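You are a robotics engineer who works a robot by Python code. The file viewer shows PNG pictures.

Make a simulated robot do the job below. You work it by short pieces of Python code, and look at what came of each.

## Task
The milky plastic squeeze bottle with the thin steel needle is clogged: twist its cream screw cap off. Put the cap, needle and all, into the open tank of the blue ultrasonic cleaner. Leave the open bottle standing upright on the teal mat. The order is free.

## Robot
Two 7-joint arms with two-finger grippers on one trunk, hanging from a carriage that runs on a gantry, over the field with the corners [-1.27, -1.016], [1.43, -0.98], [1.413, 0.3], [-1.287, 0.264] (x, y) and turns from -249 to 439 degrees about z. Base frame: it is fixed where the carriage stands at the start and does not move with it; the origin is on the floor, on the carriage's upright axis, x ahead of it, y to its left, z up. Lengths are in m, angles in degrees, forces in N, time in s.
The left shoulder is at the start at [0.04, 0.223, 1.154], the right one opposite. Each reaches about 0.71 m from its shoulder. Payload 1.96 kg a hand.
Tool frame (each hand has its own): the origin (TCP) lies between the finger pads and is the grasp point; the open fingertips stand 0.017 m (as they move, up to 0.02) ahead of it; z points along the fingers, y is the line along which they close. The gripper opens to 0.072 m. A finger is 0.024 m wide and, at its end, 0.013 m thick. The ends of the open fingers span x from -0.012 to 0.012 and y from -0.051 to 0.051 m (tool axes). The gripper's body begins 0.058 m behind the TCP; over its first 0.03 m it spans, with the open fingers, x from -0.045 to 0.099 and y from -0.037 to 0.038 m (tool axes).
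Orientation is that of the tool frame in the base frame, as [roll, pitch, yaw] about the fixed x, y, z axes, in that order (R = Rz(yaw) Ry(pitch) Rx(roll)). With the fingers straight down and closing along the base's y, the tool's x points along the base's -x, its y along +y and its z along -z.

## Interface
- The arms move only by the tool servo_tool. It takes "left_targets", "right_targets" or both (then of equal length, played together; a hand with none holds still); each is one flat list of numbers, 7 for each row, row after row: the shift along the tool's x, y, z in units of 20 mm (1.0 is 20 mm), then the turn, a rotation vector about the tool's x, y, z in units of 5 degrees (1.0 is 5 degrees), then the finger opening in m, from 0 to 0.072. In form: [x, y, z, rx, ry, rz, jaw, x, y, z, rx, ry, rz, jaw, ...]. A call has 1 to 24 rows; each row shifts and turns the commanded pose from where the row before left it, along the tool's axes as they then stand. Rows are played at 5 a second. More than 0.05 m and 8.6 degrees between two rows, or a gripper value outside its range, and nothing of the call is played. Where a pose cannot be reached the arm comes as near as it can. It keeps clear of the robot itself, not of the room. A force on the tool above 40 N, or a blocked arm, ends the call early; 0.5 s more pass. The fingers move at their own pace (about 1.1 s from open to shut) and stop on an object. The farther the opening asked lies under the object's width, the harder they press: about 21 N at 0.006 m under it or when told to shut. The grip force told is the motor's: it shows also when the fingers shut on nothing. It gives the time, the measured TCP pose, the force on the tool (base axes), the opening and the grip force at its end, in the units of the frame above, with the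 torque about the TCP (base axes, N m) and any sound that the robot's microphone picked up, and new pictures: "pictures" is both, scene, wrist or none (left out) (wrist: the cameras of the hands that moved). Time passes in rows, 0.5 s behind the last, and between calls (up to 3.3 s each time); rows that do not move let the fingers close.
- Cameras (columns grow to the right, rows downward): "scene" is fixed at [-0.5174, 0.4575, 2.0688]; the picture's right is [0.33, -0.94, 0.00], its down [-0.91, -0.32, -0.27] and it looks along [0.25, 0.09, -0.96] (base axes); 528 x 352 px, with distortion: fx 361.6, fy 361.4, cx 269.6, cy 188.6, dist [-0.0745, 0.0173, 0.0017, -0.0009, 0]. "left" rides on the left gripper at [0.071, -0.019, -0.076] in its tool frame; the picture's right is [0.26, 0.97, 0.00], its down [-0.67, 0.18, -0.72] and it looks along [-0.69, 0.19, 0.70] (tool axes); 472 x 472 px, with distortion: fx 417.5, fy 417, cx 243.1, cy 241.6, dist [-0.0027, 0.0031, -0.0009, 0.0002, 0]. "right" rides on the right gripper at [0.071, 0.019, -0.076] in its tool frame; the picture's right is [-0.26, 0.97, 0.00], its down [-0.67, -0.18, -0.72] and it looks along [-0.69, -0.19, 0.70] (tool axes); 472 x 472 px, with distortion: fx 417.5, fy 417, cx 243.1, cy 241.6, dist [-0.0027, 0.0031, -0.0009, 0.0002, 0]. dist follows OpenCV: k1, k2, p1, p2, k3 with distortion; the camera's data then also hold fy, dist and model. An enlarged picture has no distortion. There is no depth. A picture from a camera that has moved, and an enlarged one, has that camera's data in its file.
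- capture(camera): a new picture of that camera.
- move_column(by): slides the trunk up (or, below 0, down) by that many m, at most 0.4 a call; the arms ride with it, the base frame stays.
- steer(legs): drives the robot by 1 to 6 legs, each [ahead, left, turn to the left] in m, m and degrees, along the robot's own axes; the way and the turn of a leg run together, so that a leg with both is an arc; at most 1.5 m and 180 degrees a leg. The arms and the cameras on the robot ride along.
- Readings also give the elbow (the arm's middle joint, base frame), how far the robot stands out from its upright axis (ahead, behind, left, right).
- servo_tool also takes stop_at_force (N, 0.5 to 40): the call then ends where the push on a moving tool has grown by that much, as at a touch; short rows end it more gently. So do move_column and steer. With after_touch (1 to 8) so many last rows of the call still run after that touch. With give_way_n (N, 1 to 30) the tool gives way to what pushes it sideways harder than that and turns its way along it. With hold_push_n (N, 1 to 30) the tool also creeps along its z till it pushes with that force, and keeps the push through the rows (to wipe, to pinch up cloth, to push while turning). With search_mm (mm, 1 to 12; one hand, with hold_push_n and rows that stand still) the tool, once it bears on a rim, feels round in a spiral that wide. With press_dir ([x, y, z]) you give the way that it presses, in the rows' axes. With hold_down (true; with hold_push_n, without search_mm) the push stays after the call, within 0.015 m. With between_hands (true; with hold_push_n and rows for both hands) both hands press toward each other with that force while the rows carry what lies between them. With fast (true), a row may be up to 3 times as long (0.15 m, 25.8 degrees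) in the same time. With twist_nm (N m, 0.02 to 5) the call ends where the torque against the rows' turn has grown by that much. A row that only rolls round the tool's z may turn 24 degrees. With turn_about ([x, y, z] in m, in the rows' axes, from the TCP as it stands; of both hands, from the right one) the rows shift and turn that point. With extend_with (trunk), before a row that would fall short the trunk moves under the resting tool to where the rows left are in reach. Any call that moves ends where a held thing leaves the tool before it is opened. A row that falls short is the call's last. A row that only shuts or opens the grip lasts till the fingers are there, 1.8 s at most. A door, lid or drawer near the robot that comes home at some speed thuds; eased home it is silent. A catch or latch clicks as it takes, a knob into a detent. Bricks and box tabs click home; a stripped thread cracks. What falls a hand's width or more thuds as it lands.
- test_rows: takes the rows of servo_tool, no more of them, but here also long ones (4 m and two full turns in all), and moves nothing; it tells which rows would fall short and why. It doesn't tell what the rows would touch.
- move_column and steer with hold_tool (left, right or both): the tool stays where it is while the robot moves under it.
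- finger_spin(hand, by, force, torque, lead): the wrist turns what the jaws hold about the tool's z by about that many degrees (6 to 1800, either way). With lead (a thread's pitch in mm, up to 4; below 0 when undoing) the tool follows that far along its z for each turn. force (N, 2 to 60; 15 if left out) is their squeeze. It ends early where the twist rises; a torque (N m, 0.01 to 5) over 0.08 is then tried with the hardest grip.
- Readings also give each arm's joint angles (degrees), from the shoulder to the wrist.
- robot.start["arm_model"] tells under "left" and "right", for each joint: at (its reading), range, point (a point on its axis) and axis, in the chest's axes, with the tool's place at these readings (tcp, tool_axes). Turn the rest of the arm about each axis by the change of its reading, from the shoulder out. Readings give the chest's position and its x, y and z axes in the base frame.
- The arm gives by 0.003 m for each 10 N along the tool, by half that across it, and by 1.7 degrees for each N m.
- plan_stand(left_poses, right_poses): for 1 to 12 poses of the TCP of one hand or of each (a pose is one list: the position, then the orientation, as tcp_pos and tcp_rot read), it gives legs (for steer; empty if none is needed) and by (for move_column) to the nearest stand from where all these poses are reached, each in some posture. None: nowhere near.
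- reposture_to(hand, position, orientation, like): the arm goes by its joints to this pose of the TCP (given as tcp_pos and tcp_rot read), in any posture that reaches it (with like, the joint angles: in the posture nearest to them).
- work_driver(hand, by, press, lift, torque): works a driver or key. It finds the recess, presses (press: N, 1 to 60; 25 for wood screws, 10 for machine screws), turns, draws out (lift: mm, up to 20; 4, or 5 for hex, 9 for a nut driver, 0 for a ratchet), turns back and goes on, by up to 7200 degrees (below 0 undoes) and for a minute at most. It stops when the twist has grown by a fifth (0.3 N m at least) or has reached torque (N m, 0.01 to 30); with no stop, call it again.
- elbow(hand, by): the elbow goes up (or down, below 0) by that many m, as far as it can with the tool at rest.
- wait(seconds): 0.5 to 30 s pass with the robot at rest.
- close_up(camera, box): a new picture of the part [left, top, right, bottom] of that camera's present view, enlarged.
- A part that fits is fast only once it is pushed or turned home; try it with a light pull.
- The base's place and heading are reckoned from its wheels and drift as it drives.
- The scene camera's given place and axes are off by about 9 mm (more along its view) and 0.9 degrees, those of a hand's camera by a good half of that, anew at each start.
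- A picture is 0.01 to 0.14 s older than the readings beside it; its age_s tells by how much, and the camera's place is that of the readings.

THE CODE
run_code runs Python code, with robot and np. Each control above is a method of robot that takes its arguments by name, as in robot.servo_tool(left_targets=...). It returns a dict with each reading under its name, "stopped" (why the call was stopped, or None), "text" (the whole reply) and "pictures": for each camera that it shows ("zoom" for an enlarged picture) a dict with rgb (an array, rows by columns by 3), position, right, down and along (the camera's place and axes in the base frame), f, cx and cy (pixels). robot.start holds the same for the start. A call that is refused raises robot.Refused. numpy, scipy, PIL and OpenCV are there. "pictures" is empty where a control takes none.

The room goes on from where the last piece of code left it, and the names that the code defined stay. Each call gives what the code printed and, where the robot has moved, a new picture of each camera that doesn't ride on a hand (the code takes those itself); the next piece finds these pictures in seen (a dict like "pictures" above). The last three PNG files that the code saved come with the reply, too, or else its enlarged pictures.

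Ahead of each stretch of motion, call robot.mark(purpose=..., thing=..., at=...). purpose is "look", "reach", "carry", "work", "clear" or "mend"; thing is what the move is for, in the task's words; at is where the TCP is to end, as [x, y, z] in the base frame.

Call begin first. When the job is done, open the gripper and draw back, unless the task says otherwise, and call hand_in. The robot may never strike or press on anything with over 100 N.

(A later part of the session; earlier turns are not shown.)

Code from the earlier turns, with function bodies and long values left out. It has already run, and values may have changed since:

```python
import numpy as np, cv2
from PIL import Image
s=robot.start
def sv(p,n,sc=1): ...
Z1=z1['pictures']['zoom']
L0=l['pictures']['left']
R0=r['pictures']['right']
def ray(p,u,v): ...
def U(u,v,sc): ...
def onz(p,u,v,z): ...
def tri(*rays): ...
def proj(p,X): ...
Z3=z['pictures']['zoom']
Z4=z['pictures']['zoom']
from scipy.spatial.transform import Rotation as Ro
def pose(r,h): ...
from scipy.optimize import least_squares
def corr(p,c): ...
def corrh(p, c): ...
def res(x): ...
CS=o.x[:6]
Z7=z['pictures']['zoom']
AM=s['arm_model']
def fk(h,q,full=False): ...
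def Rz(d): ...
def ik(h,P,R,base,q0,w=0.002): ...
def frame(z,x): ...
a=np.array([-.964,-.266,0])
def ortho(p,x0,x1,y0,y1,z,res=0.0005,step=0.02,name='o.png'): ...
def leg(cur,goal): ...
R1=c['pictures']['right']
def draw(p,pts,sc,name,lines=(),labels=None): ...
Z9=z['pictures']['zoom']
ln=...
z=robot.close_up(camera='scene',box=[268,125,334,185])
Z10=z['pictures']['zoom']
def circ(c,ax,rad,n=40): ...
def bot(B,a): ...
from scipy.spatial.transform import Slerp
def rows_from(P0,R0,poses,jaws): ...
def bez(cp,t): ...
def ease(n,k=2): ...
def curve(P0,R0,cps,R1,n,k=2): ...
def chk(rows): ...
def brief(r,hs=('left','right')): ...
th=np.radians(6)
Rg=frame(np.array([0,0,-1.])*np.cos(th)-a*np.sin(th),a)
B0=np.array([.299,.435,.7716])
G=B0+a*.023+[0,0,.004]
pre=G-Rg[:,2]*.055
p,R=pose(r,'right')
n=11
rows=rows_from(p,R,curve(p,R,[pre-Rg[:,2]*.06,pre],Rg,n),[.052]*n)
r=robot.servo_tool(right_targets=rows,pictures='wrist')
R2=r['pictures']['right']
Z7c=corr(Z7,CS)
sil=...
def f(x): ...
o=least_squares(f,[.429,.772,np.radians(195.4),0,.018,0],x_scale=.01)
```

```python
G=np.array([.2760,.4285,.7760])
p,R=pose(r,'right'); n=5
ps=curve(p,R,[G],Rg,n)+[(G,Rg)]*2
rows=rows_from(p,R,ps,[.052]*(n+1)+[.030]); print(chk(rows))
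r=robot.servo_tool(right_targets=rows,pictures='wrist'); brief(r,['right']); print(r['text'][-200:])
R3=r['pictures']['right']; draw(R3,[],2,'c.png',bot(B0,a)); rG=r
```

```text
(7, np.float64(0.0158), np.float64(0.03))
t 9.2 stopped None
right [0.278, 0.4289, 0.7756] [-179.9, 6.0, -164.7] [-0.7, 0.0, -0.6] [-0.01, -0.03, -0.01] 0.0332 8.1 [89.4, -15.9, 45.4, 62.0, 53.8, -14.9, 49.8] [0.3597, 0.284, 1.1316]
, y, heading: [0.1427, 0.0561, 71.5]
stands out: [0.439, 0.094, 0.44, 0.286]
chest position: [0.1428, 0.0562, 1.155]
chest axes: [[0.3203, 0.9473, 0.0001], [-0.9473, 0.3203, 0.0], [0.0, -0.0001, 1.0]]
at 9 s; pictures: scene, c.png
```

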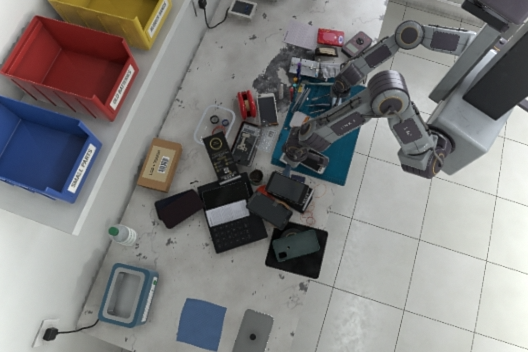

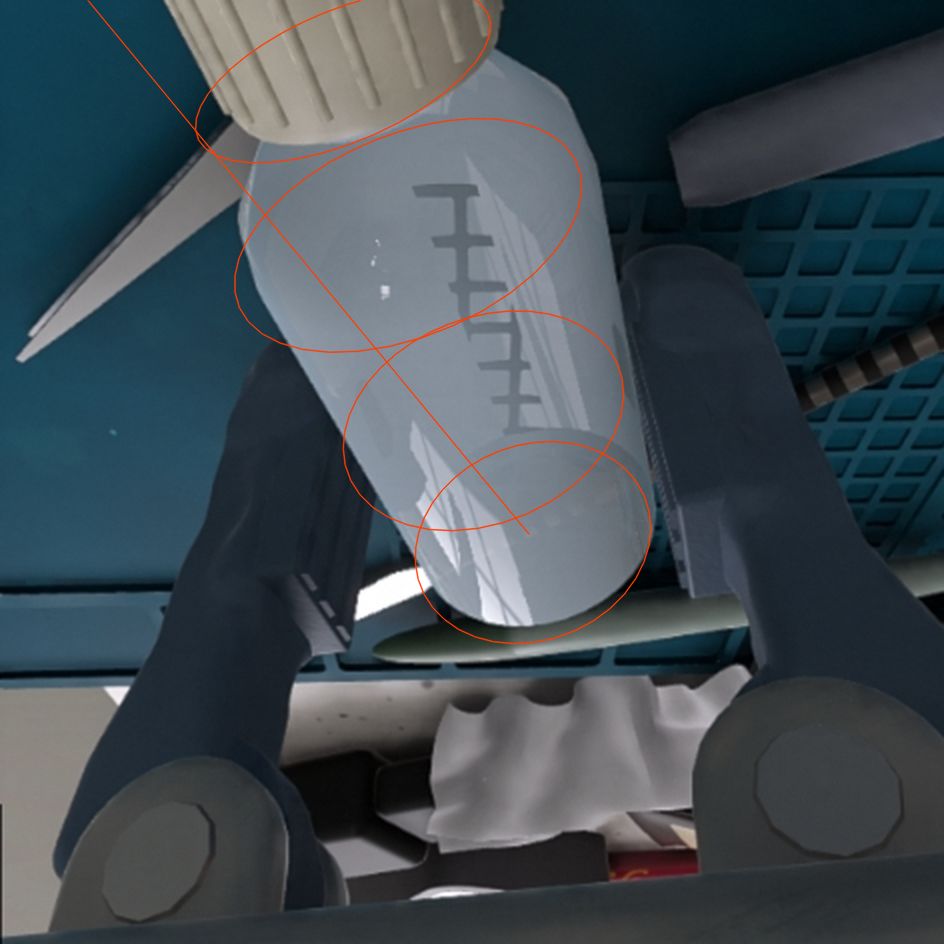

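```python
def bot(B,a): return [circ(B+a*l,a,rr) for l,rr in ((0,.0175),(.028,.0175),(.056,.0175),(.0716,.0133),(.088,.0133))]
CMD={'right':(G+np.array([.0013,.0007,.0011]),Rg),'left':pose(r,'left')}
Rs=frame([0,np.cos(th),-np.sin(th)],[0,0,1])
base=(.1428,.0562,71.3,1.155)
def dik(h,q,poses,base,g=0.0):
    c=np.array([base[0],base[1],base[3]]); B=Rz(base[2]); q=np.array(q,float); out=[]
    rg=np.array(AM[h]['range'])
    for P,R in poses:
        Pl=B.T@(P-c); Rl=B.T@R; q0=q.copy()
        def f(x):
            p,r_=fk(h,x); return np.r_[(p-Pl)*100,Ro.from_matrix(r_@Rl.T).as_rotvec()*20,np.radians(x-q0)*.3,g*((x-rg.mean(1))/(rg[:,1]-rg[:,0])*2)**2]
        o=least_squares(f,np.clip(q,rg[:,0]+.01,rg[:,1]-.01),bounds=(rg[:,0],rg[:,1]),x_scale=30,max_nfev=15); q=o.x
        out.append((q.round(),round(np.linalg.norm(o.fun[:6]),2),(B@fk(h,q,True)[2][3]+c).round(2)))
    return out
p,R=CMD['right']; E=np.array([.21,.352,.815])
ps=curve(p,R,[p+[0,0,.03]],R,2,0)
ps+=curve(ps[-1][0],R,[p+[0,0,.09],E+[0,0,.06],E],Rs,21,2)
rows=rows_from(p,R,ps,[.027]*len(ps)); print(chk(rows))
t=robot.test_rows(right_targets=rows); print(t)
for x in dik('right',r['right_joint angles'],ps,base)[::2]: print(x)
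```

```text
(23, np.float64(0.015), np.float64(6.66))
{'stopped': None, 'text': 'every row is in reach', 'every row is in reach': '', 'pictures': {}}
(array([ 92., -15.,  47.,  66.,  55., -15.,  51.]), np.float64(0.0), array([0.36, 0.28, 1.15]))
(array([ 95., -11.,  50.,  71.,  55., -13.,  53.]), np.float64(0.0), array([0.38, 0.28, 1.16]))
(array([97., -1., 56., 84., 51., -4., 62.]), np.float64(0.0), array([0.42, 0.28, 1.17]))
(array([97.,  8., 59., 96., 46.,  7., 71.]), np.float64(0.0), array([0.46, 0.27, 1.17]))
(array([ 95.,  15.,  61., 106.,  39.,  20.,  78.]), np.float64(0.0), array([0.49, 0.25, 1.16]))
(array([ 91.,  20.,  61., 114.,  31.,  33.,  81.]), np.float64(0.0), array([0.51, 0.24, 1.15]))
(array([ 85.,  23.,  58., 119.,  15.,  47.,  77.]), np.float64(0.0), array([0.52, 0.23, 1.12]))
(array([ 81.,  20.,  45., 121., -22.,  58.,  62.]), np.float64(0.01), array([0.51, 0.23, 1.1 ]))
(array([ 71.,   8.,  32., 114., -74.,  62.,  33.]), np.float64(0.02), array([0.46, 0.24, 1.05]))
(array([ 44.,  14.,  52., 106., -84.,  45.,  12.]), np.float64(0.01), array([0.46, 0.17, 0.96]))
(array([ 27.,  12.,  65.,  95., -84.,  29.,  14.]), np.float64(0.0), array([0.43, 0.11, 0.92]))
(array([ 19.,   8.,  71.,  86., -84.,  21.,  20.]), np.float64(0.0), array([0.4 , 0.09, 0.91]))
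at 9 s; pictures: scene
```

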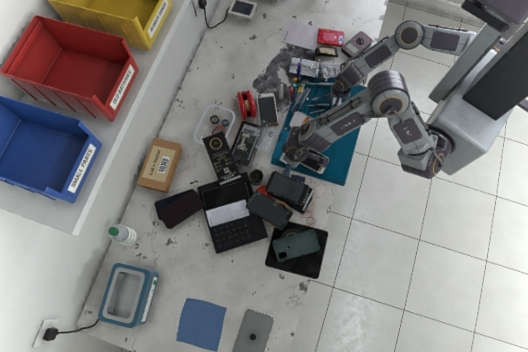

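```python
pl,Rl=CMD['left']; RL=frame([0,0,-1],Rz(170)[:,0])
LW=np.array([.105,.365,.975])
psl=curve(pl,Rl,[np.array([-.02,.40,.985]),LW],RL,23,4)
rowsl=rows_from(pl,Rl,psl,[.042]*23); print(chk(rowsl))
print(robot.test_rows(left_targets=rowsl,right_targets=rows)['text'])
more=curve(LW,RL,[np.array([.21,.358,.96])],RL,3)+curve(np.array([.21,.358,.96]),RL,[np.array([.21,.358,.845])],RL,3)
for x in dik('left',r['left_joint angles'],psl[::2]+more,base): print(x)
```

```text
(23, np.float64(0.0141), np.float64(4.18))
every row is in reach
(array([144.,   1., -40., 113., -26., -35., -20.]), np.float64(0.0), array([-0.02,  0.33,  1.35]))
(array([145.,  -1., -39., 116., -27., -33., -24.]), np.float64(0.0), array([-0.01,  0.33,  1.36]))
(array([147.,  -6., -38., 122., -28., -31., -30.]), np.float64(0.0), array([0.  , 0.32, 1.36]))
(array([149., -10., -36., 127., -29., -28., -35.]), np.float64(0.0), array([0.02, 0.3 , 1.36]))
(array([151., -14., -33., 131., -30., -26., -40.]), np.float64(0.0), array([0.04, 0.29, 1.37]))
(array([153., -19., -29., 134., -31., -25., -44.]), np.float64(0.0), array([0.06, 0.27, 1.37]))
(array([155., -23., -24., 136., -33., -23., -47.]), np.float64(0.0), array([0.07, 0.26, 1.37]))
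(array([158., -23., -16., 138., -29., -23., -51.]), np.float64(0.0), array([0.07, 0.24, 1.37]))
(array([161., -23.,  -8., 138., -26., -22., -53.]), np.float64(0.0), array([0.07, 0.23, 1.37]))
(array([163., -23.,  -0., 137., -24., -23., -55.]), np.float64(0.0), array([0.07, 0.23, 1.38]))
(array([163., -23.,   5., 136., -22., -23., -57.]), np.float64(0.0), array([0.07, 0.22, 1.38]))
(array([164., -23.,   8., 135., -21., -23., -58.]), np.float64(0.0), array([0.07, 0.22, 1.38]))
(array([162., -23.,  13., 131., -19., -24., -53.]), np.float64(0.0), array([0.08, 0.22, 1.37]))
(array([157., -23.,  23., 122., -12., -28., -46.]), np.float64(0.0), array([0.09, 0.24, 1.36]))
(array([154., -23.,  27., 116.,  -8., -30., -43.]), np.float64(0.0), array([0.09, 0.25, 1.36]))
(array([147., -23.,  27., 116.,  -3., -25., -45.]), np.float64(0.0), array([0.1 , 0.27, 1.34]))
(array([133., -23.,  27., 112.,   6., -17., -48.]), np.float64(0.0), array([0.11, 0.31, 1.3 ]))
(array([126., -23.,  27., 109.,   9., -14., -50.]), np.float64(0.0), array([0.12, 0.32, 1.27]))
at 9 s; pictures: scene
```

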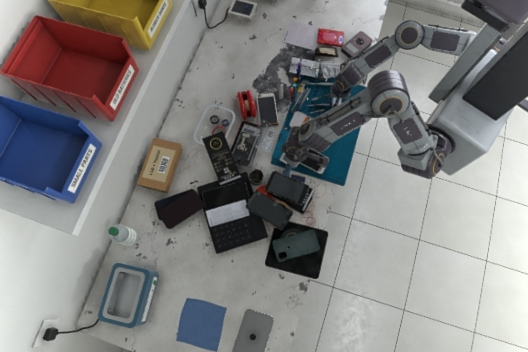

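```python
LW=np.array([.09,.36,.975])
psl=curve(pl,Rl,[np.array([-.02,.40,.985]),LW],RL,23,4)
rowsl=rows_from(pl,Rl,psl,[.042]*23)
robot.mark(purpose='carry',thing='milky plastic squeeze bottle',at=[.21,.355,.775])
r=robot.servo_tool(left_targets=rowsl,right_targets=rows,pictures='wrist'); brief(r)
CMD['left']=(LW,RL); CMD['right']=(E,Rs)
R4=r['pictures']['right']; L4=r['pictures']['left']; sv(R4,'r.png',2); sv(L4,'l.png',2)
z=robot.close_up(camera='scene',box=[320,70,410,150]); Z11=z['pictures']['zoom']; sv(Z11,'z.png',2.5); r4=r
```

```text
t 14.5 stopped None
left [0.0909, 0.3581, 0.9745] [180.0, -0.1, 170.1] [-0.1, 0.1, -0.1] [0.01, 0.0, 0.0] 0.0419 0.1 [161.2, -6.6, 17.3, 138.1, -0.4, -22.0, -62.7] [0.0131, 0.2559, 1.393]
right [0.2099, 0.3513, 0.8153] [179.7, -83.9, 90.4] [-0.6, 0.5, -0.4] [-0.01, -0.03, -0.05] 0.0332 20.1 [18.9, 8.8, 71.6, 86.4, -83.2, 20.2, 19.2] [0.4031, 0.0884, 0.9074]
at 14 s; pictures: scene, r.png, l.png, z.png
```

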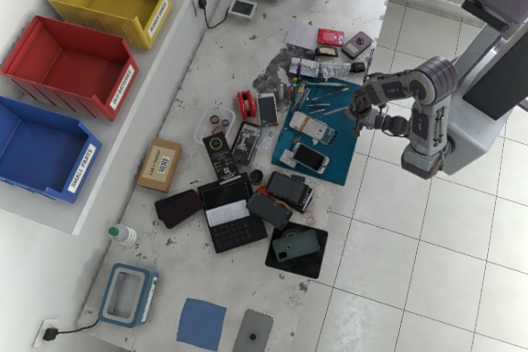

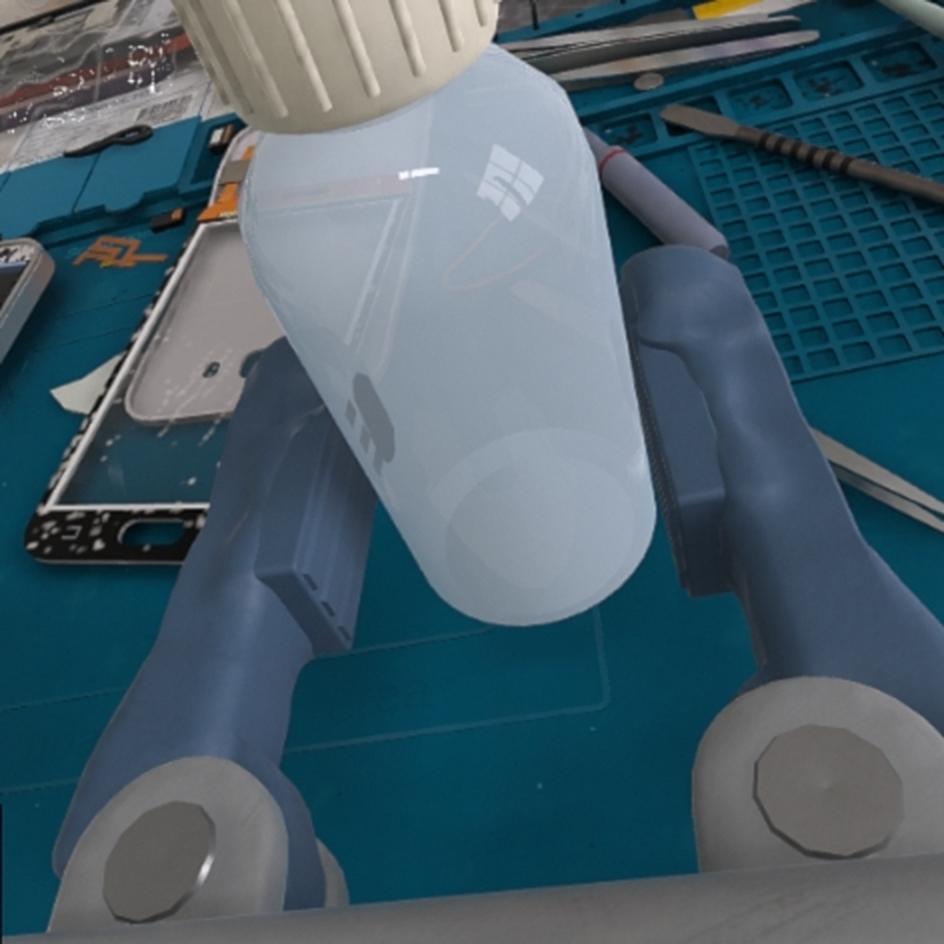

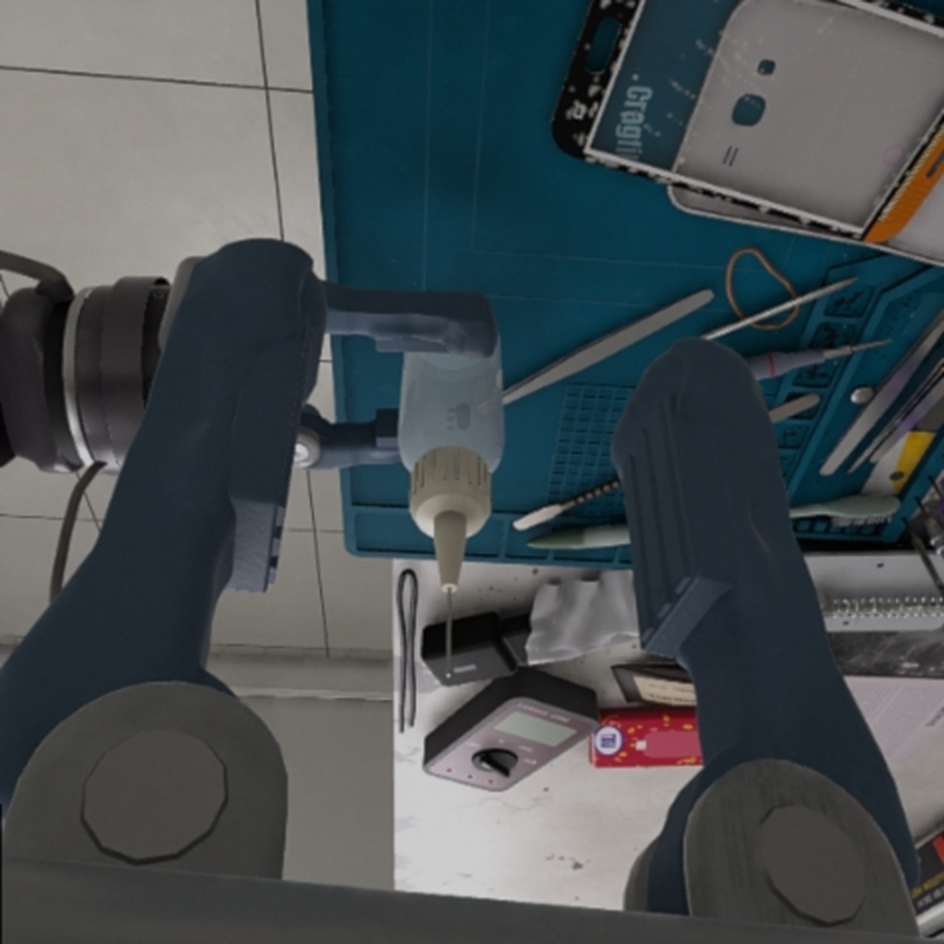

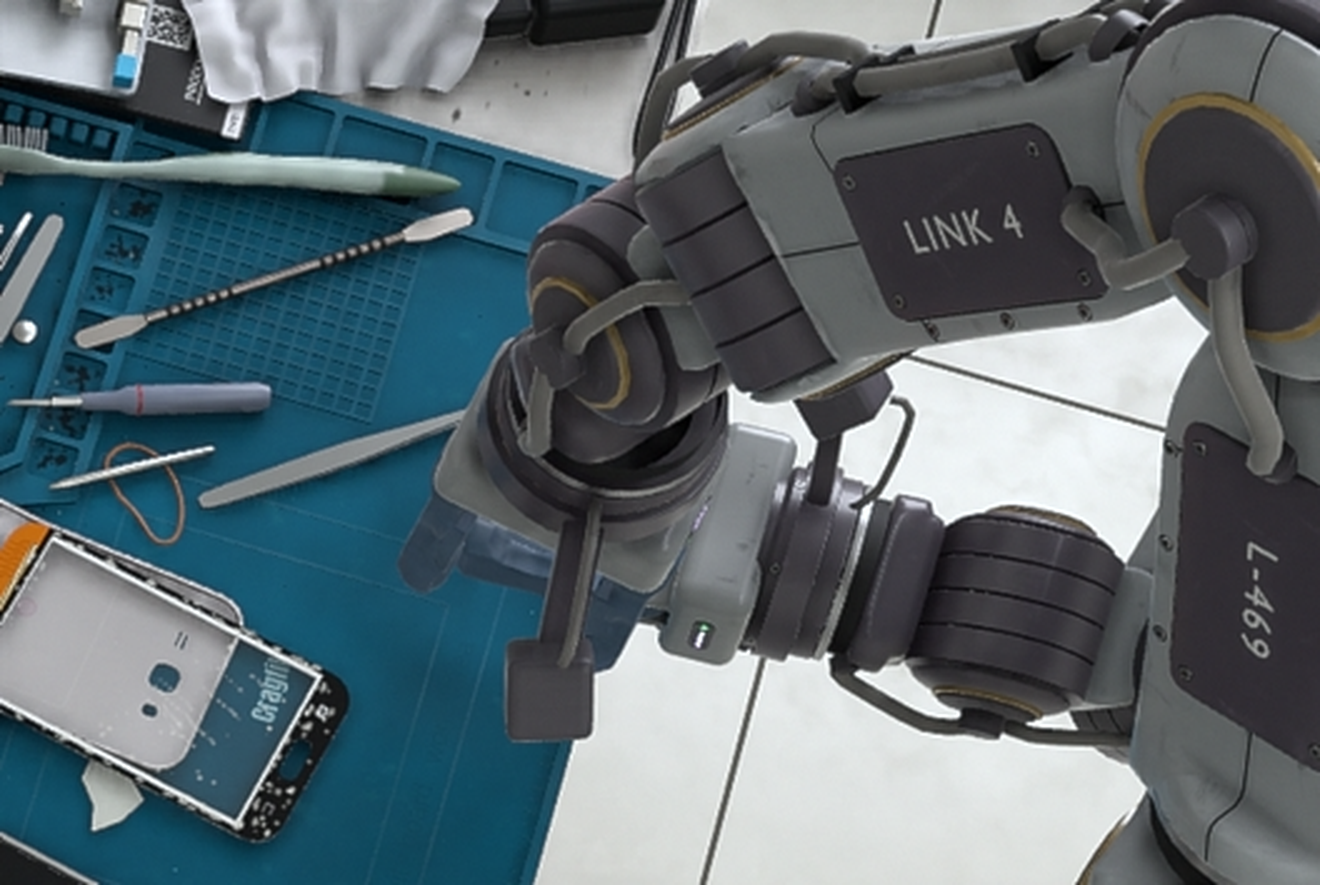

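```python
for uv in [(307,2),(323,250),(345,540)]: print('edge',onz(L4,*U(*uv,2),.754))
for uv in [(572,742),(532,880)]: print('edge s',onz(corr(Z11,CS),*U(*uv,2.5),.754))
p,R=pose(r,'right')
for uv in [(664,640),(728,655),(729,432)]: print('palm',R.T@(onz(corr(Z11,CS),*U(*uv,2.5),.83)-p))
for a_,b_ in [((399,476),(526,544)),((442,527),(532,571)),((370,441),(513,527))]:
    print(tri(ray(R2,*U(*a_,2)),ray(L4,*U(*b_,2))))
for a_,b_ in [((649,80),(862,396)),((211,370),(767,67)),((150,533),(604,43))]:
    print(tri(ray(R4,*U(*a_,2)),ray(L4,*U(*b_,2))))
z=robot.close_up(camera='left',box=[120,135,335,350]); L4z=z['pictures']['zoom']
Bt=np.array([-.0205,0,.0072]); at=np.array([np.cos(th),0,-np.sin(th)])
B=p+R@Bt; ax=R@at; print(B,ax)
draw(L4z,[B+ax*l for l in (.0915,.117,.146)],2.5,'l.png',bot(B,ax)); draw(R4,[],2,'r.png',bot(B,ax))
```

```text
edge [0.1039 0.3022 0.754 ]
edge [0.1915 0.3029 0.754 ]
edge [0.3663 0.3059 0.754 ]
edge s [0.1543 0.3054 0.754 ]
edge s [0.0968 0.305  0.754 ]
palm [ 0.0085 -0.0464 -0.0588]
palm [ 0.0061 -0.0447 -0.0813]
palm [ 0.0083  0.0395 -0.0603]
(array([0.3615, 0.404 , 0.7558]), [np.float64(0.0017796284889301122), np.float64(0.0017796284889298223)])
(array([0.3998, 0.4133, 0.7445]), [np.float64(0.002670153739547804), np.float64(0.0026701537395478854)])
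(array([0.3574, 0.3964, 0.7473]), [np.float64(0.001437663787012892), np.float64(0.0014376637870130039)])
(array([0.25  , 0.5475, 0.7515]), [np.float64(0.0032804056393146257), np.float64(0.0032804056393147363)])
(array([0.1128, 0.4572, 0.7504]), [np.float64(0.0024575391183428354), np.float64(0.002457539118342901)])
(array([0.1091, 0.4003, 0.7525]), [np.float64(0.0020184132039571057), np.float64(0.0020184132039572996)])
[0.2099 0.3563 0.7942] [-0.0006  0.0017  1.    ]
at 14 s; pictures: l.png, r.png
```

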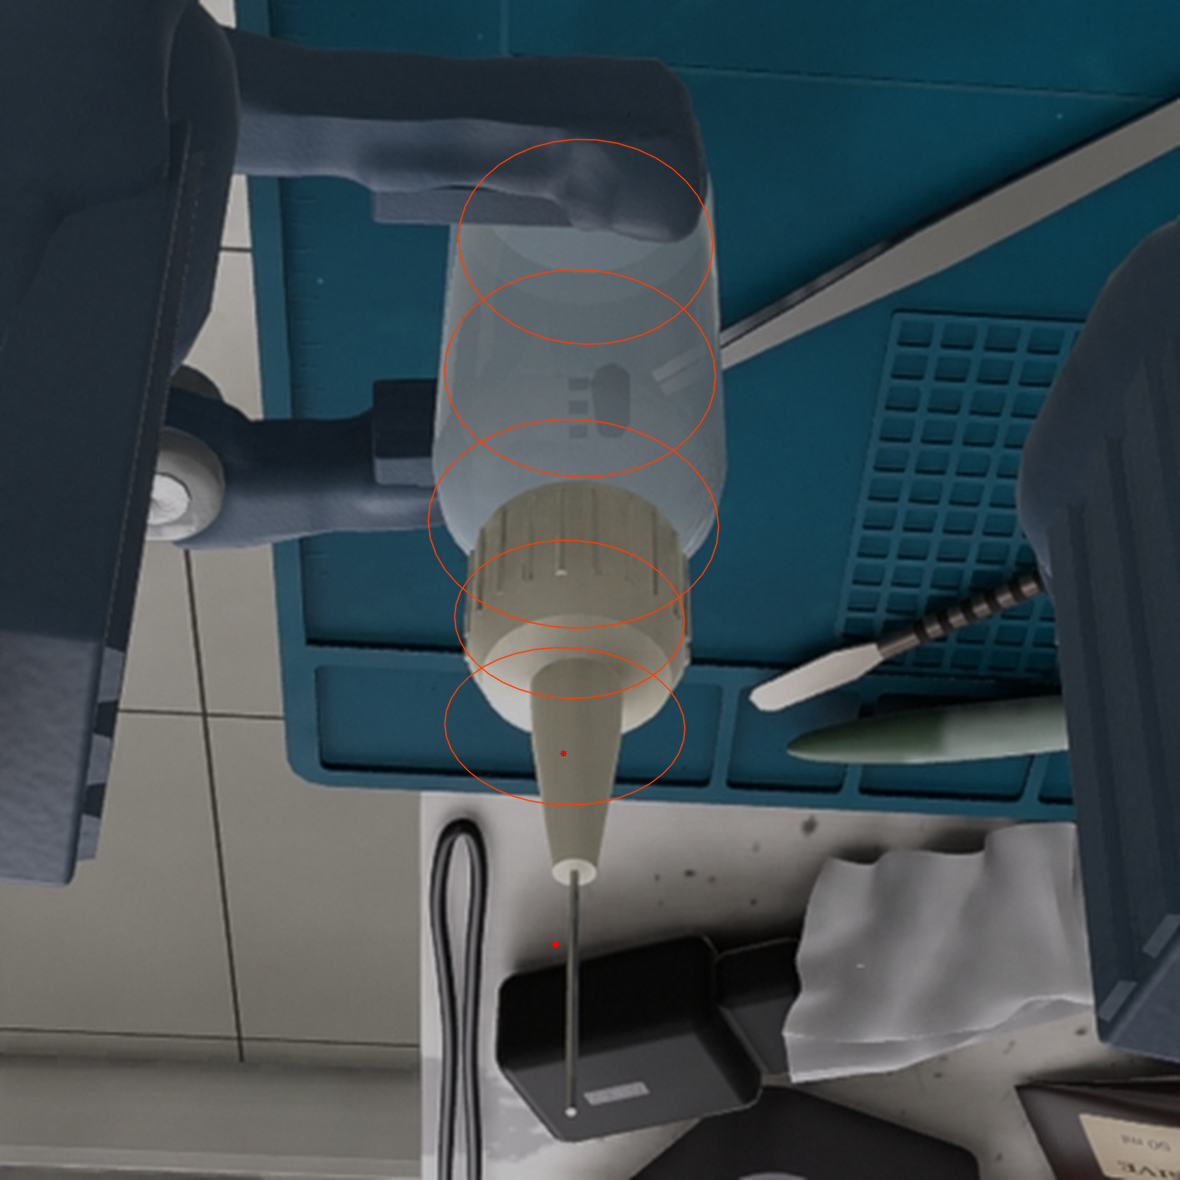

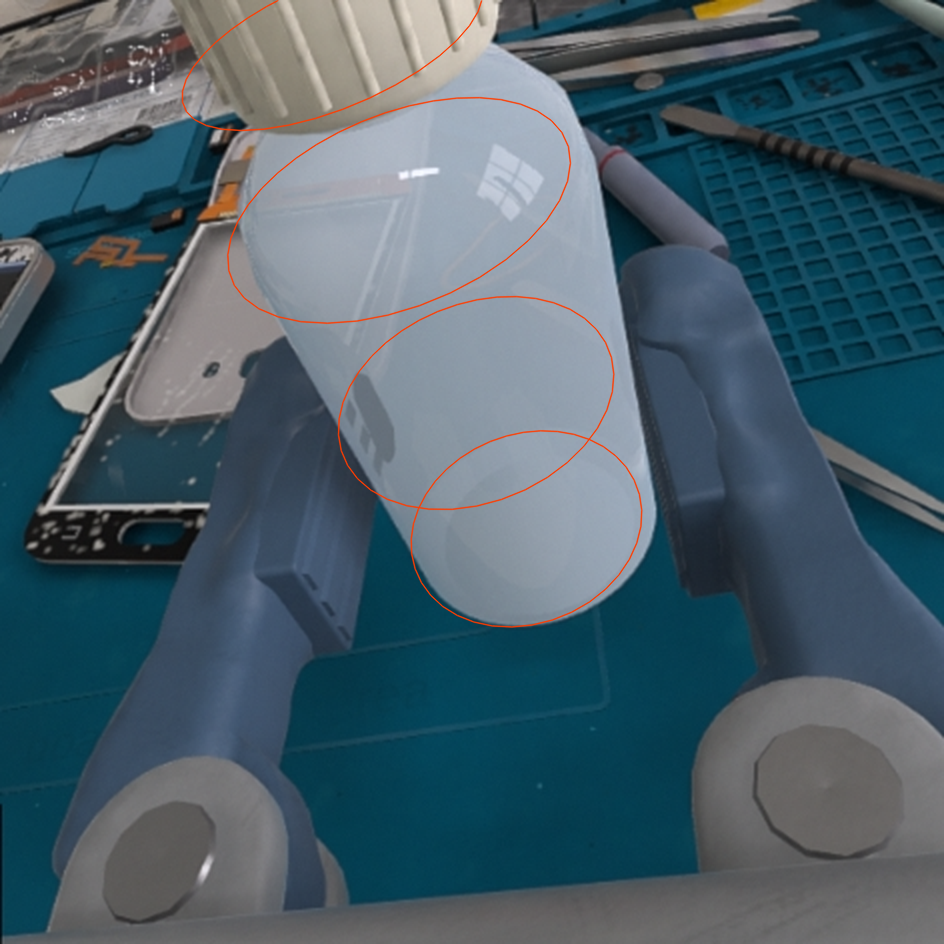

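```python
cams={'R1':(R1,2,'r'),'R2':(R2,2,'r'),'R3':(R3,2,'r'),'R4':(R4,2,'r'),'L4':(L4,2,'l'),'L4z':(L4z,2.5,'l'),'Z1':(Z1,2.5,'s'),'Z3':(Z3,2.5,'s'),'Z4':(Z4,2.5,'s'),'Z7':(Z7,3,'s'),'L0':(L0,2,'l'),'R0':(R0,2,'r')}
W=[dict(R1=(168,185),R2=(399,476),R3=(373,651),L4z=(787,748),Z1=(802,127)),
dict(R1=(132,240),R2=(442,527),L4z=(810,826),Z3=(730,749)),
dict(Z7=(1126,395),R2=(205,261),R3=(113,432)),
dict(Z7=(1374,704),L4z=(319,281)),dict(Z7=(1186,982),R4=(540,786)),dict(Z7=(1152,915),R4=(594,728),L4z=(479,37)),
dict(R1=(703,268),Z1=(150,440),L4=(891,342)),dict(R1=(742,177),Z1=(212,561),L4=(858,280)),
dict(R1=(625,308),R4=(649,79),L4=(862,396),Z1=(175,337)),dict(R4=(211,370),L4=(767,67),Z4=(607,458)),
dict(Z7=(1133,889),R4=(607,706)),dict(R4=(150,533),L4=(604,43),Z4=(709,496)),
dict(R1=(173,151),R2=(369,441),L4z=(752,705),Z7=(1049,63)),dict(R1=(599,275),R4=(662,112),L4=(818,399),Z7=(137,358)),
dict(R4=(300,570),L4z=(373,222)),dict(R4=(688,596),L4z=(375,380)),dict(R4=(680,497),L4z=(375,457))]
# tool-fixed symmetric features: (index, sign of y, cam, pose, uv)
pl0,pr0,pl4,pr4=pose(s,'left'),pose(s,'right'),pose(r4,'left'),pose(r4,'right')
TF=[(0,-1,'L0',pl0,(154,794)),(0,1,'L0',pl0,(812,866)),(0,-1,'R0',pr0,(158,861)),(0,1,'R0',pr0,(828,790)),(0,1,'L4z',pr4,(165,495)),
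(1,-1,'L0',pl0,(199,582)),(1,1,'L0',pl0,(699,655)),(1,-1,'R0',pr0,(273,655)),(1,1,'R0',pr0,(777,581))]
def cam(n,x):
    p,sc,k=cams[n]
    return (corr(p,x[:6]) if k=='s' else corrh(p,x[6:12] if k=='l' else x[12:18])),sc
def res(x):
    C={n:cam(n,x) for n in cams}; T=x[18:24].reshape(2,3); P=x[24:].reshape(-1,3); r_=[]
    for w,X in zip(W,P):
        for n,uv in w.items():
            p,sc=C[n]; r_+=list((proj(p,X)[0]-U(*uv,sc))/(1.5 if n=='L4z' else .8))
    for i,sg,n,(p_,R_),uv in TF:
        p,sc=C[n]; r_+=list((proj(p,p_+R_@(T[i]*[1,sg,1]))[0]-U(*uv,sc))/(1.5 if n=='L4z' else 1.))
    r_+=list((x[:3]-CS[:3])/np.radians(.5))+list((x[3:6]-CS[3:])/.008)
    for k in(6,12): r_+=list(x[k:k+3]/np.radians(.4))+list(x[k+3:k+6]/.003)
    return np.array(r_)
x0=np.r_[CS,np.zeros(12),.01,.02,-.06,-.01,.033,-.023]
x0=np.r_[x0,np.array([tri(*[ray(cam(n,x0)[0],*U(*uv,cams[n][1])) for n,uv in w.items()])[0] for w in W]).ravel()]
o=least_squares(res,x0,loss='soft_l1',x_scale=.01); XC=o.x
sd=np.sqrt(np.diag(np.linalg.inv(o.jac.T@o.jac)))
print(o.cost,np.abs(o.fun).max())
for k in(0,6,12): print(np.degrees(XC[k:k+3]),XC[k+3:k+6],np.degrees(sd[k:k+3]),sd[k+3:k+6])
print(XC[18:].reshape(-1,3))
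CL,CR,CS2=XC[6:12],XC[12:18],XC[:6]
draw(corrh(L4z,CL),[B+ax*l for l in (.0915,.117,.146)],2.5,'l.png',bot(B,ax)); draw(corrh(R4,CR),[],2,'r.png',bot(B,ax))
```

```text
13.531293838330097 1.4208155139549916
[-0.3309 -0.4303 -0.8062] [-0.0005 -0.      0.0023] [0.2315 0.2301 0.1482] [0.0056 0.006  0.0062]
[-0.5    -0.0604 -0.151 ] [0.0012 0.0012 0.002 ] [0.095  0.1111 0.1273] [0.0004 0.0004 0.0011]
[ 0.3971 -0.0782 -0.3385] [-0.      0.0028  0.0025] [0.1301 0.117  0.1451] [0.0004 0.0004 0.001 ]
[[ 0.0076  0.026  -0.0486]
 [-0.0086  0.0294 -0.0185]
 [ 0.362   0.4046  0.7592]
 [ 0.3969  0.4141  0.7506]
 [ 0.3001  0.3685  0.7517]
 [ 0.2572  0.3155  0.7543]
 [ 0.2014  0.3313  0.7501]
 [ 0.2114  0.3399  0.7503]
 [ 0.2155  0.5419  0.7597]
 [ 0.1889  0.5166  0.7573]
 [ 0.2499  0.5451  0.7545]
 [ 0.1155  0.4554  0.752 ]
 [ 0.2143  0.3437  0.7506]
 [ 0.1122  0.399   0.7539]
 [ 0.3528  0.3973  0.7558]
 [ 0.2514  0.525   0.7547]
 [ 0.1914  0.3309  0.8234]
 [ 0.23    0.3297  0.8085]
 [ 0.2306  0.3315  0.824 ]]
at 14 s; pictures: l.png, r.png
```

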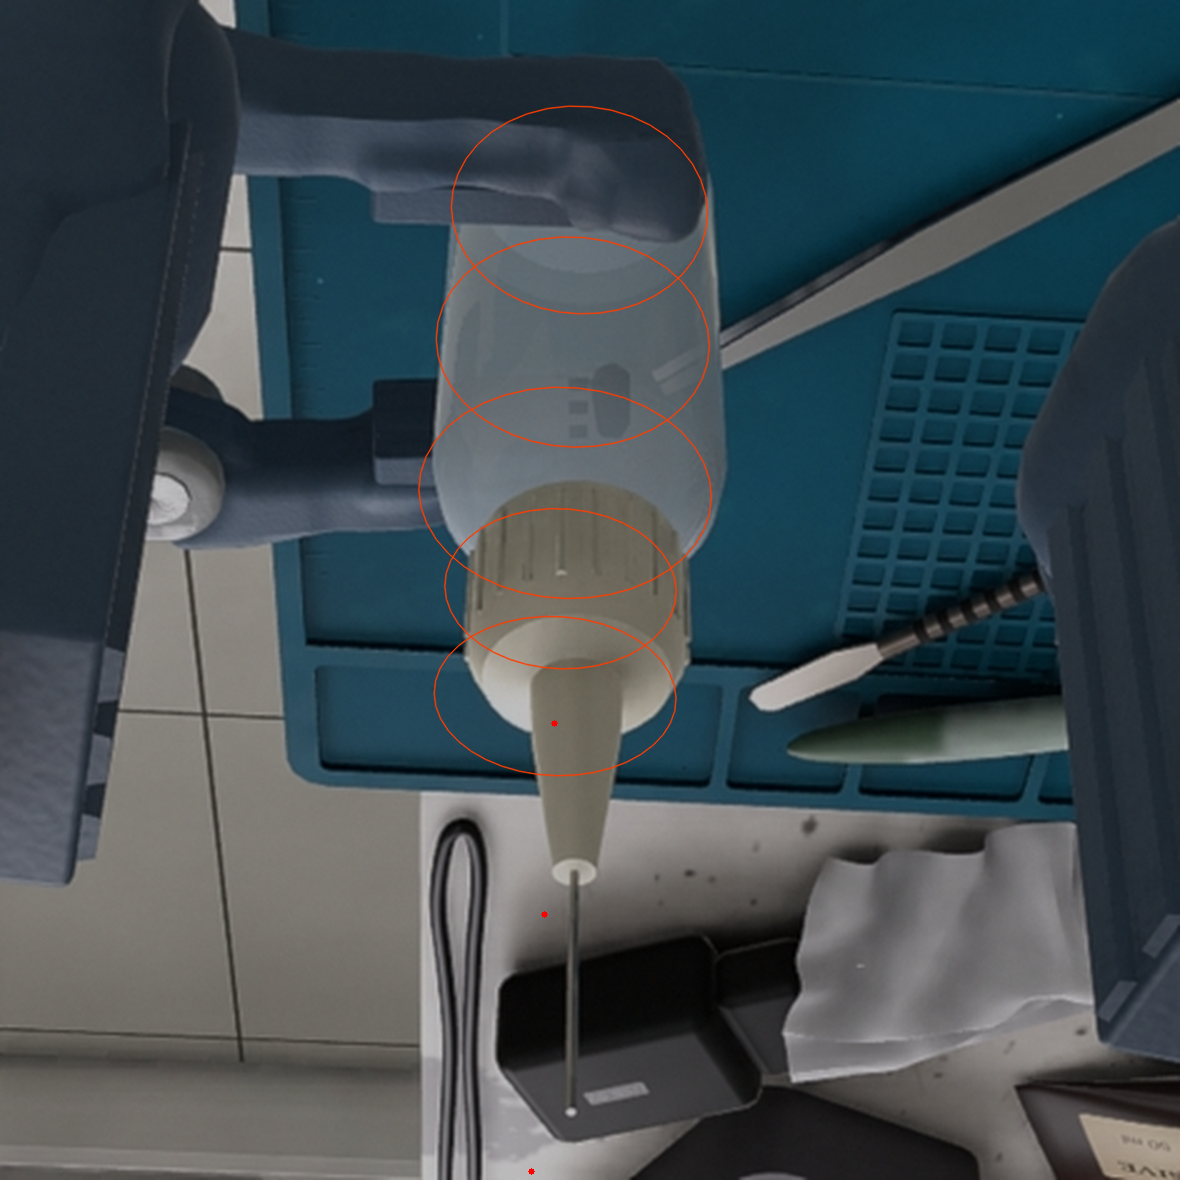

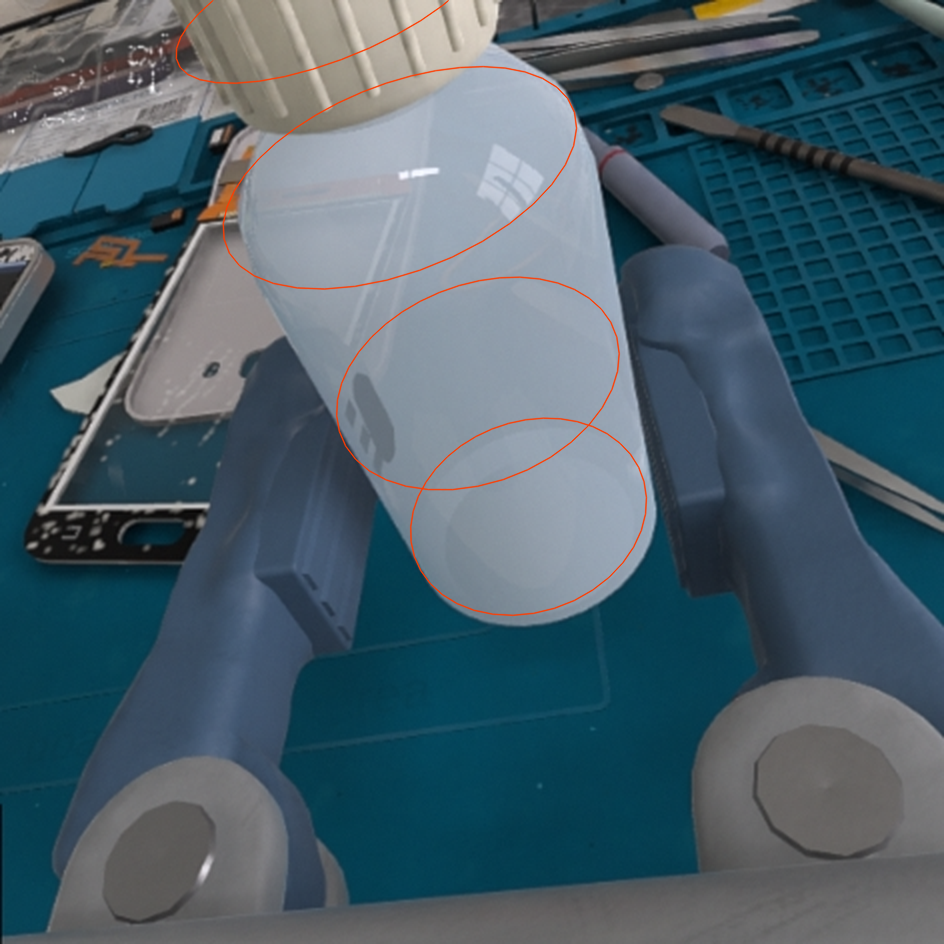

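```python
Lc,Rc,Zc7=corrh(L4z,CL),corrh(R4,CR),corr(Z7,CS2)
def e_sil(p,sc,pts,B,ax,rad):
    out=[]
    for uv in pts:
        o,d=ray(p,*U(*uv,sc)); n=np.cross(d,ax); n/=np.linalg.norm(n); out.append(abs((B-o)@n)-rad)
    return out
def e_cir(p,sc,pts,C,ax,rad):
    out=[]
    for uv in pts:
        o,d=ray(p,*U(*uv,sc)); X=o+d*((C-o)@ax)/(d@ax); out.append(np.linalg.norm(X-C)-rad)
    return out
def e_pt(p,sc,uv,X):
    o,d=ray(p,*U(*uv,sc)); return list(np.cross(X-o,d))
def f(x):
    B=x[:3]; ax=np.array([x[3],x[4],1]); ax/=np.linalg.norm(ax); rb,rc,rt,l1,l2,l3,l4,r0=x[5:13]
    B2=np.array([x[13],x[14],.7695]); a2=Rz(x[15]*100+195)[:,0]+[0,0,x[16]]
    e=e_sil(Lc,2.5,[(449,230),(441,330),(434,430),(713,210),(720,330),(726,440)],B,ax,rb)+e_pt(Lc,2.5,(571,1112),B+ax*l4)+e_pt(Lc,2.5,(574,872),B+ax*l3)
    e+=e_cir(Lc,2.5,[(577,614),(482,675),(672,680),(530,732)],B+ax*l2,ax,rt)+e_cir(Lc,2.5,[(580,481),(500,505),(660,510)],B+ax*l1,ax,rc)
    e+=e_sil(Rc,2,[(265,300),(340,428),(415,556),(604,200),(630,345),(652,480)],B,ax,rb)+e_cir(Rc,2,[(520,626),(600,604),(450,606),(560,428)],B+ax*.002,ax,r0)+e_cir(Rc,2,[(300,133),(380,118),(460,74),(255,127)],B+ax*l1,ax,rc)
    e+=e_sil(Zc7,3,[(654,230),(651,500),(876,230),(874,500)],B2,a2,rb)+e_pt(Zc7,3,(756,1015),B2+a2*l4)+e_pt(Zc7,3,(758,853),B2+a2*l3)+e_cir(Zc7,3,[(770,159),(770,277)],B2+a2*.002,a2,r0)+e_cir(Zc7,3,[(762,560)],B2+a2*l1,a2,rc)+e_cir(Zc7,3,[(760,674)],B2+a2*l2,a2,rt)
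    return np.r_[np.array(e)*1000,x[16]*10]
o=least_squares(f,[*B,0,0,.018,.013,.011,.068,.087,.113,.141,.017,.3,.435,0,0],x_scale=.01); XB=o.x
print(XB,np.degrees(XB[3:5]),np.abs(o.fun).max())
print('in tool',R.T@(XB[:3]-p))
for uv in [(307,2),(323,250),(345,540)]: print('edge',onz(corrh(L4,CL),*U(*uv,2),.754))
# palm face of own hand: intersect the body's edge with x = const
Rr=corrh(R0,CR); P_,R_=pr0
for x_ in (.015,.02,.025):
    o_,d_=ray(Rr,*U(500,893,2)); o_=R_.T@(o_-P_); d_=R_.T@d_; print(o_+d_*(x_-o_[0])/d_[0])
```

```text
[ 0.2106  0.3567  0.7885 -0.0026  0.0234  0.018   0.012   0.0105  0.0708
  0.0902  0.1166  0.145   0.0182  0.3027  0.4347  0.0022  0.0023] [-0.1492  1.3381] 0.279135581248393
in tool [-0.0261  0.0007  0.0082]
edge [0.1088 0.3031 0.754 ]
edge [0.197  0.3038 0.754 ]
edge [0.3744 0.3067 0.754 ]
[ 0.015   0.0045 -0.056 ]
[ 0.02    0.0057 -0.0577]
[ 0.025   0.007  -0.0595]
at 14 s; pictures: none, as the robot has not moved
```

```python
pc,Rc_=CMD['right']
Rs2=Ro.from_euler('x',1.1,degrees=True).as_matrix()@Rs
E2=np.array([.21,.3595,.782])
ps=curve(pc,Rc_,[np.array([.21,.3595,.80]),E2],Rs2,7,1)+[(E2-[0,0,.001*i],Rs2) for i in range(1,9)]
rows=rows_from(pc,Rc_,ps,[.027]*len(ps)); print(chk(rows))
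robot.mark(purpose='carry',thing='milky plastic squeeze bottle',at=[.21,.3595,.778])
r=robot.servo_tool(right_targets=rows,stop_at_force=2.5,pictures='wrist'); brief(r); print(r['text'][:300])
R5=r['pictures']['right']; sv(R5,'r.png',2); r5=r
L5=robot.close_up(camera='left',box=[100,90,335,325])['pictures']['zoom']; sv(L5,'l.png',2.5)
z=robot.close_up(camera='scene',box=[335,90,401,146]); sv(z['pictures']['zoom'],'z.png',2)
```

```text
(15, np.float64(0.0055), np.float64(0.17))
t 17.7 stopped stopped in row 13 (right hand): the force on the tool changed by as much as was asked; the commanded pose now lies on the row's line, as far along as the tool got
left [0.0905, 0.3584, 0.9745] [180.0, -0.1, 170.1] [0.3, -0.2, 0.5] [-0.02, 0.03, 0.01] 0.0419 0.1 [161.3, -6.5, 17.1, 138.1, -0.4, -22.1, -62.9] [0.0123, 0.2543, 1.3894]
right [0.2098, 0.3598, 0.7781] [-179.3, -84.8, 89.2] [-0.5, -0.1, -0.3] [0.03, -0.01, -0.02] 0.0332 20.0 [10.5, 6.5, 83.3, 74.1, -72.9, 8.6, 25.4] [0.3825, 0.0645, 0.8982]
clock: 17.7
left_tcp_pos: [0.0905, 0.3584, 0.9745]
left_tcp_rot: [180.0, -0.1, 170.1]
left_contact_force: [0.3, -0.2, 0.5]
left_wrist_torque: [-0.02, 0.03, 0.01]
left_grip_width: 0.0419
left_grip_force: 0.1
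left_joint angles: [161.3, -6.5, 17.1, 138.1, -0.4, -22.1, -62.9]
left_elbow: [0.0123, 0.2543
at 18 s; pictures: scene, r.png, l.png, z.png
```

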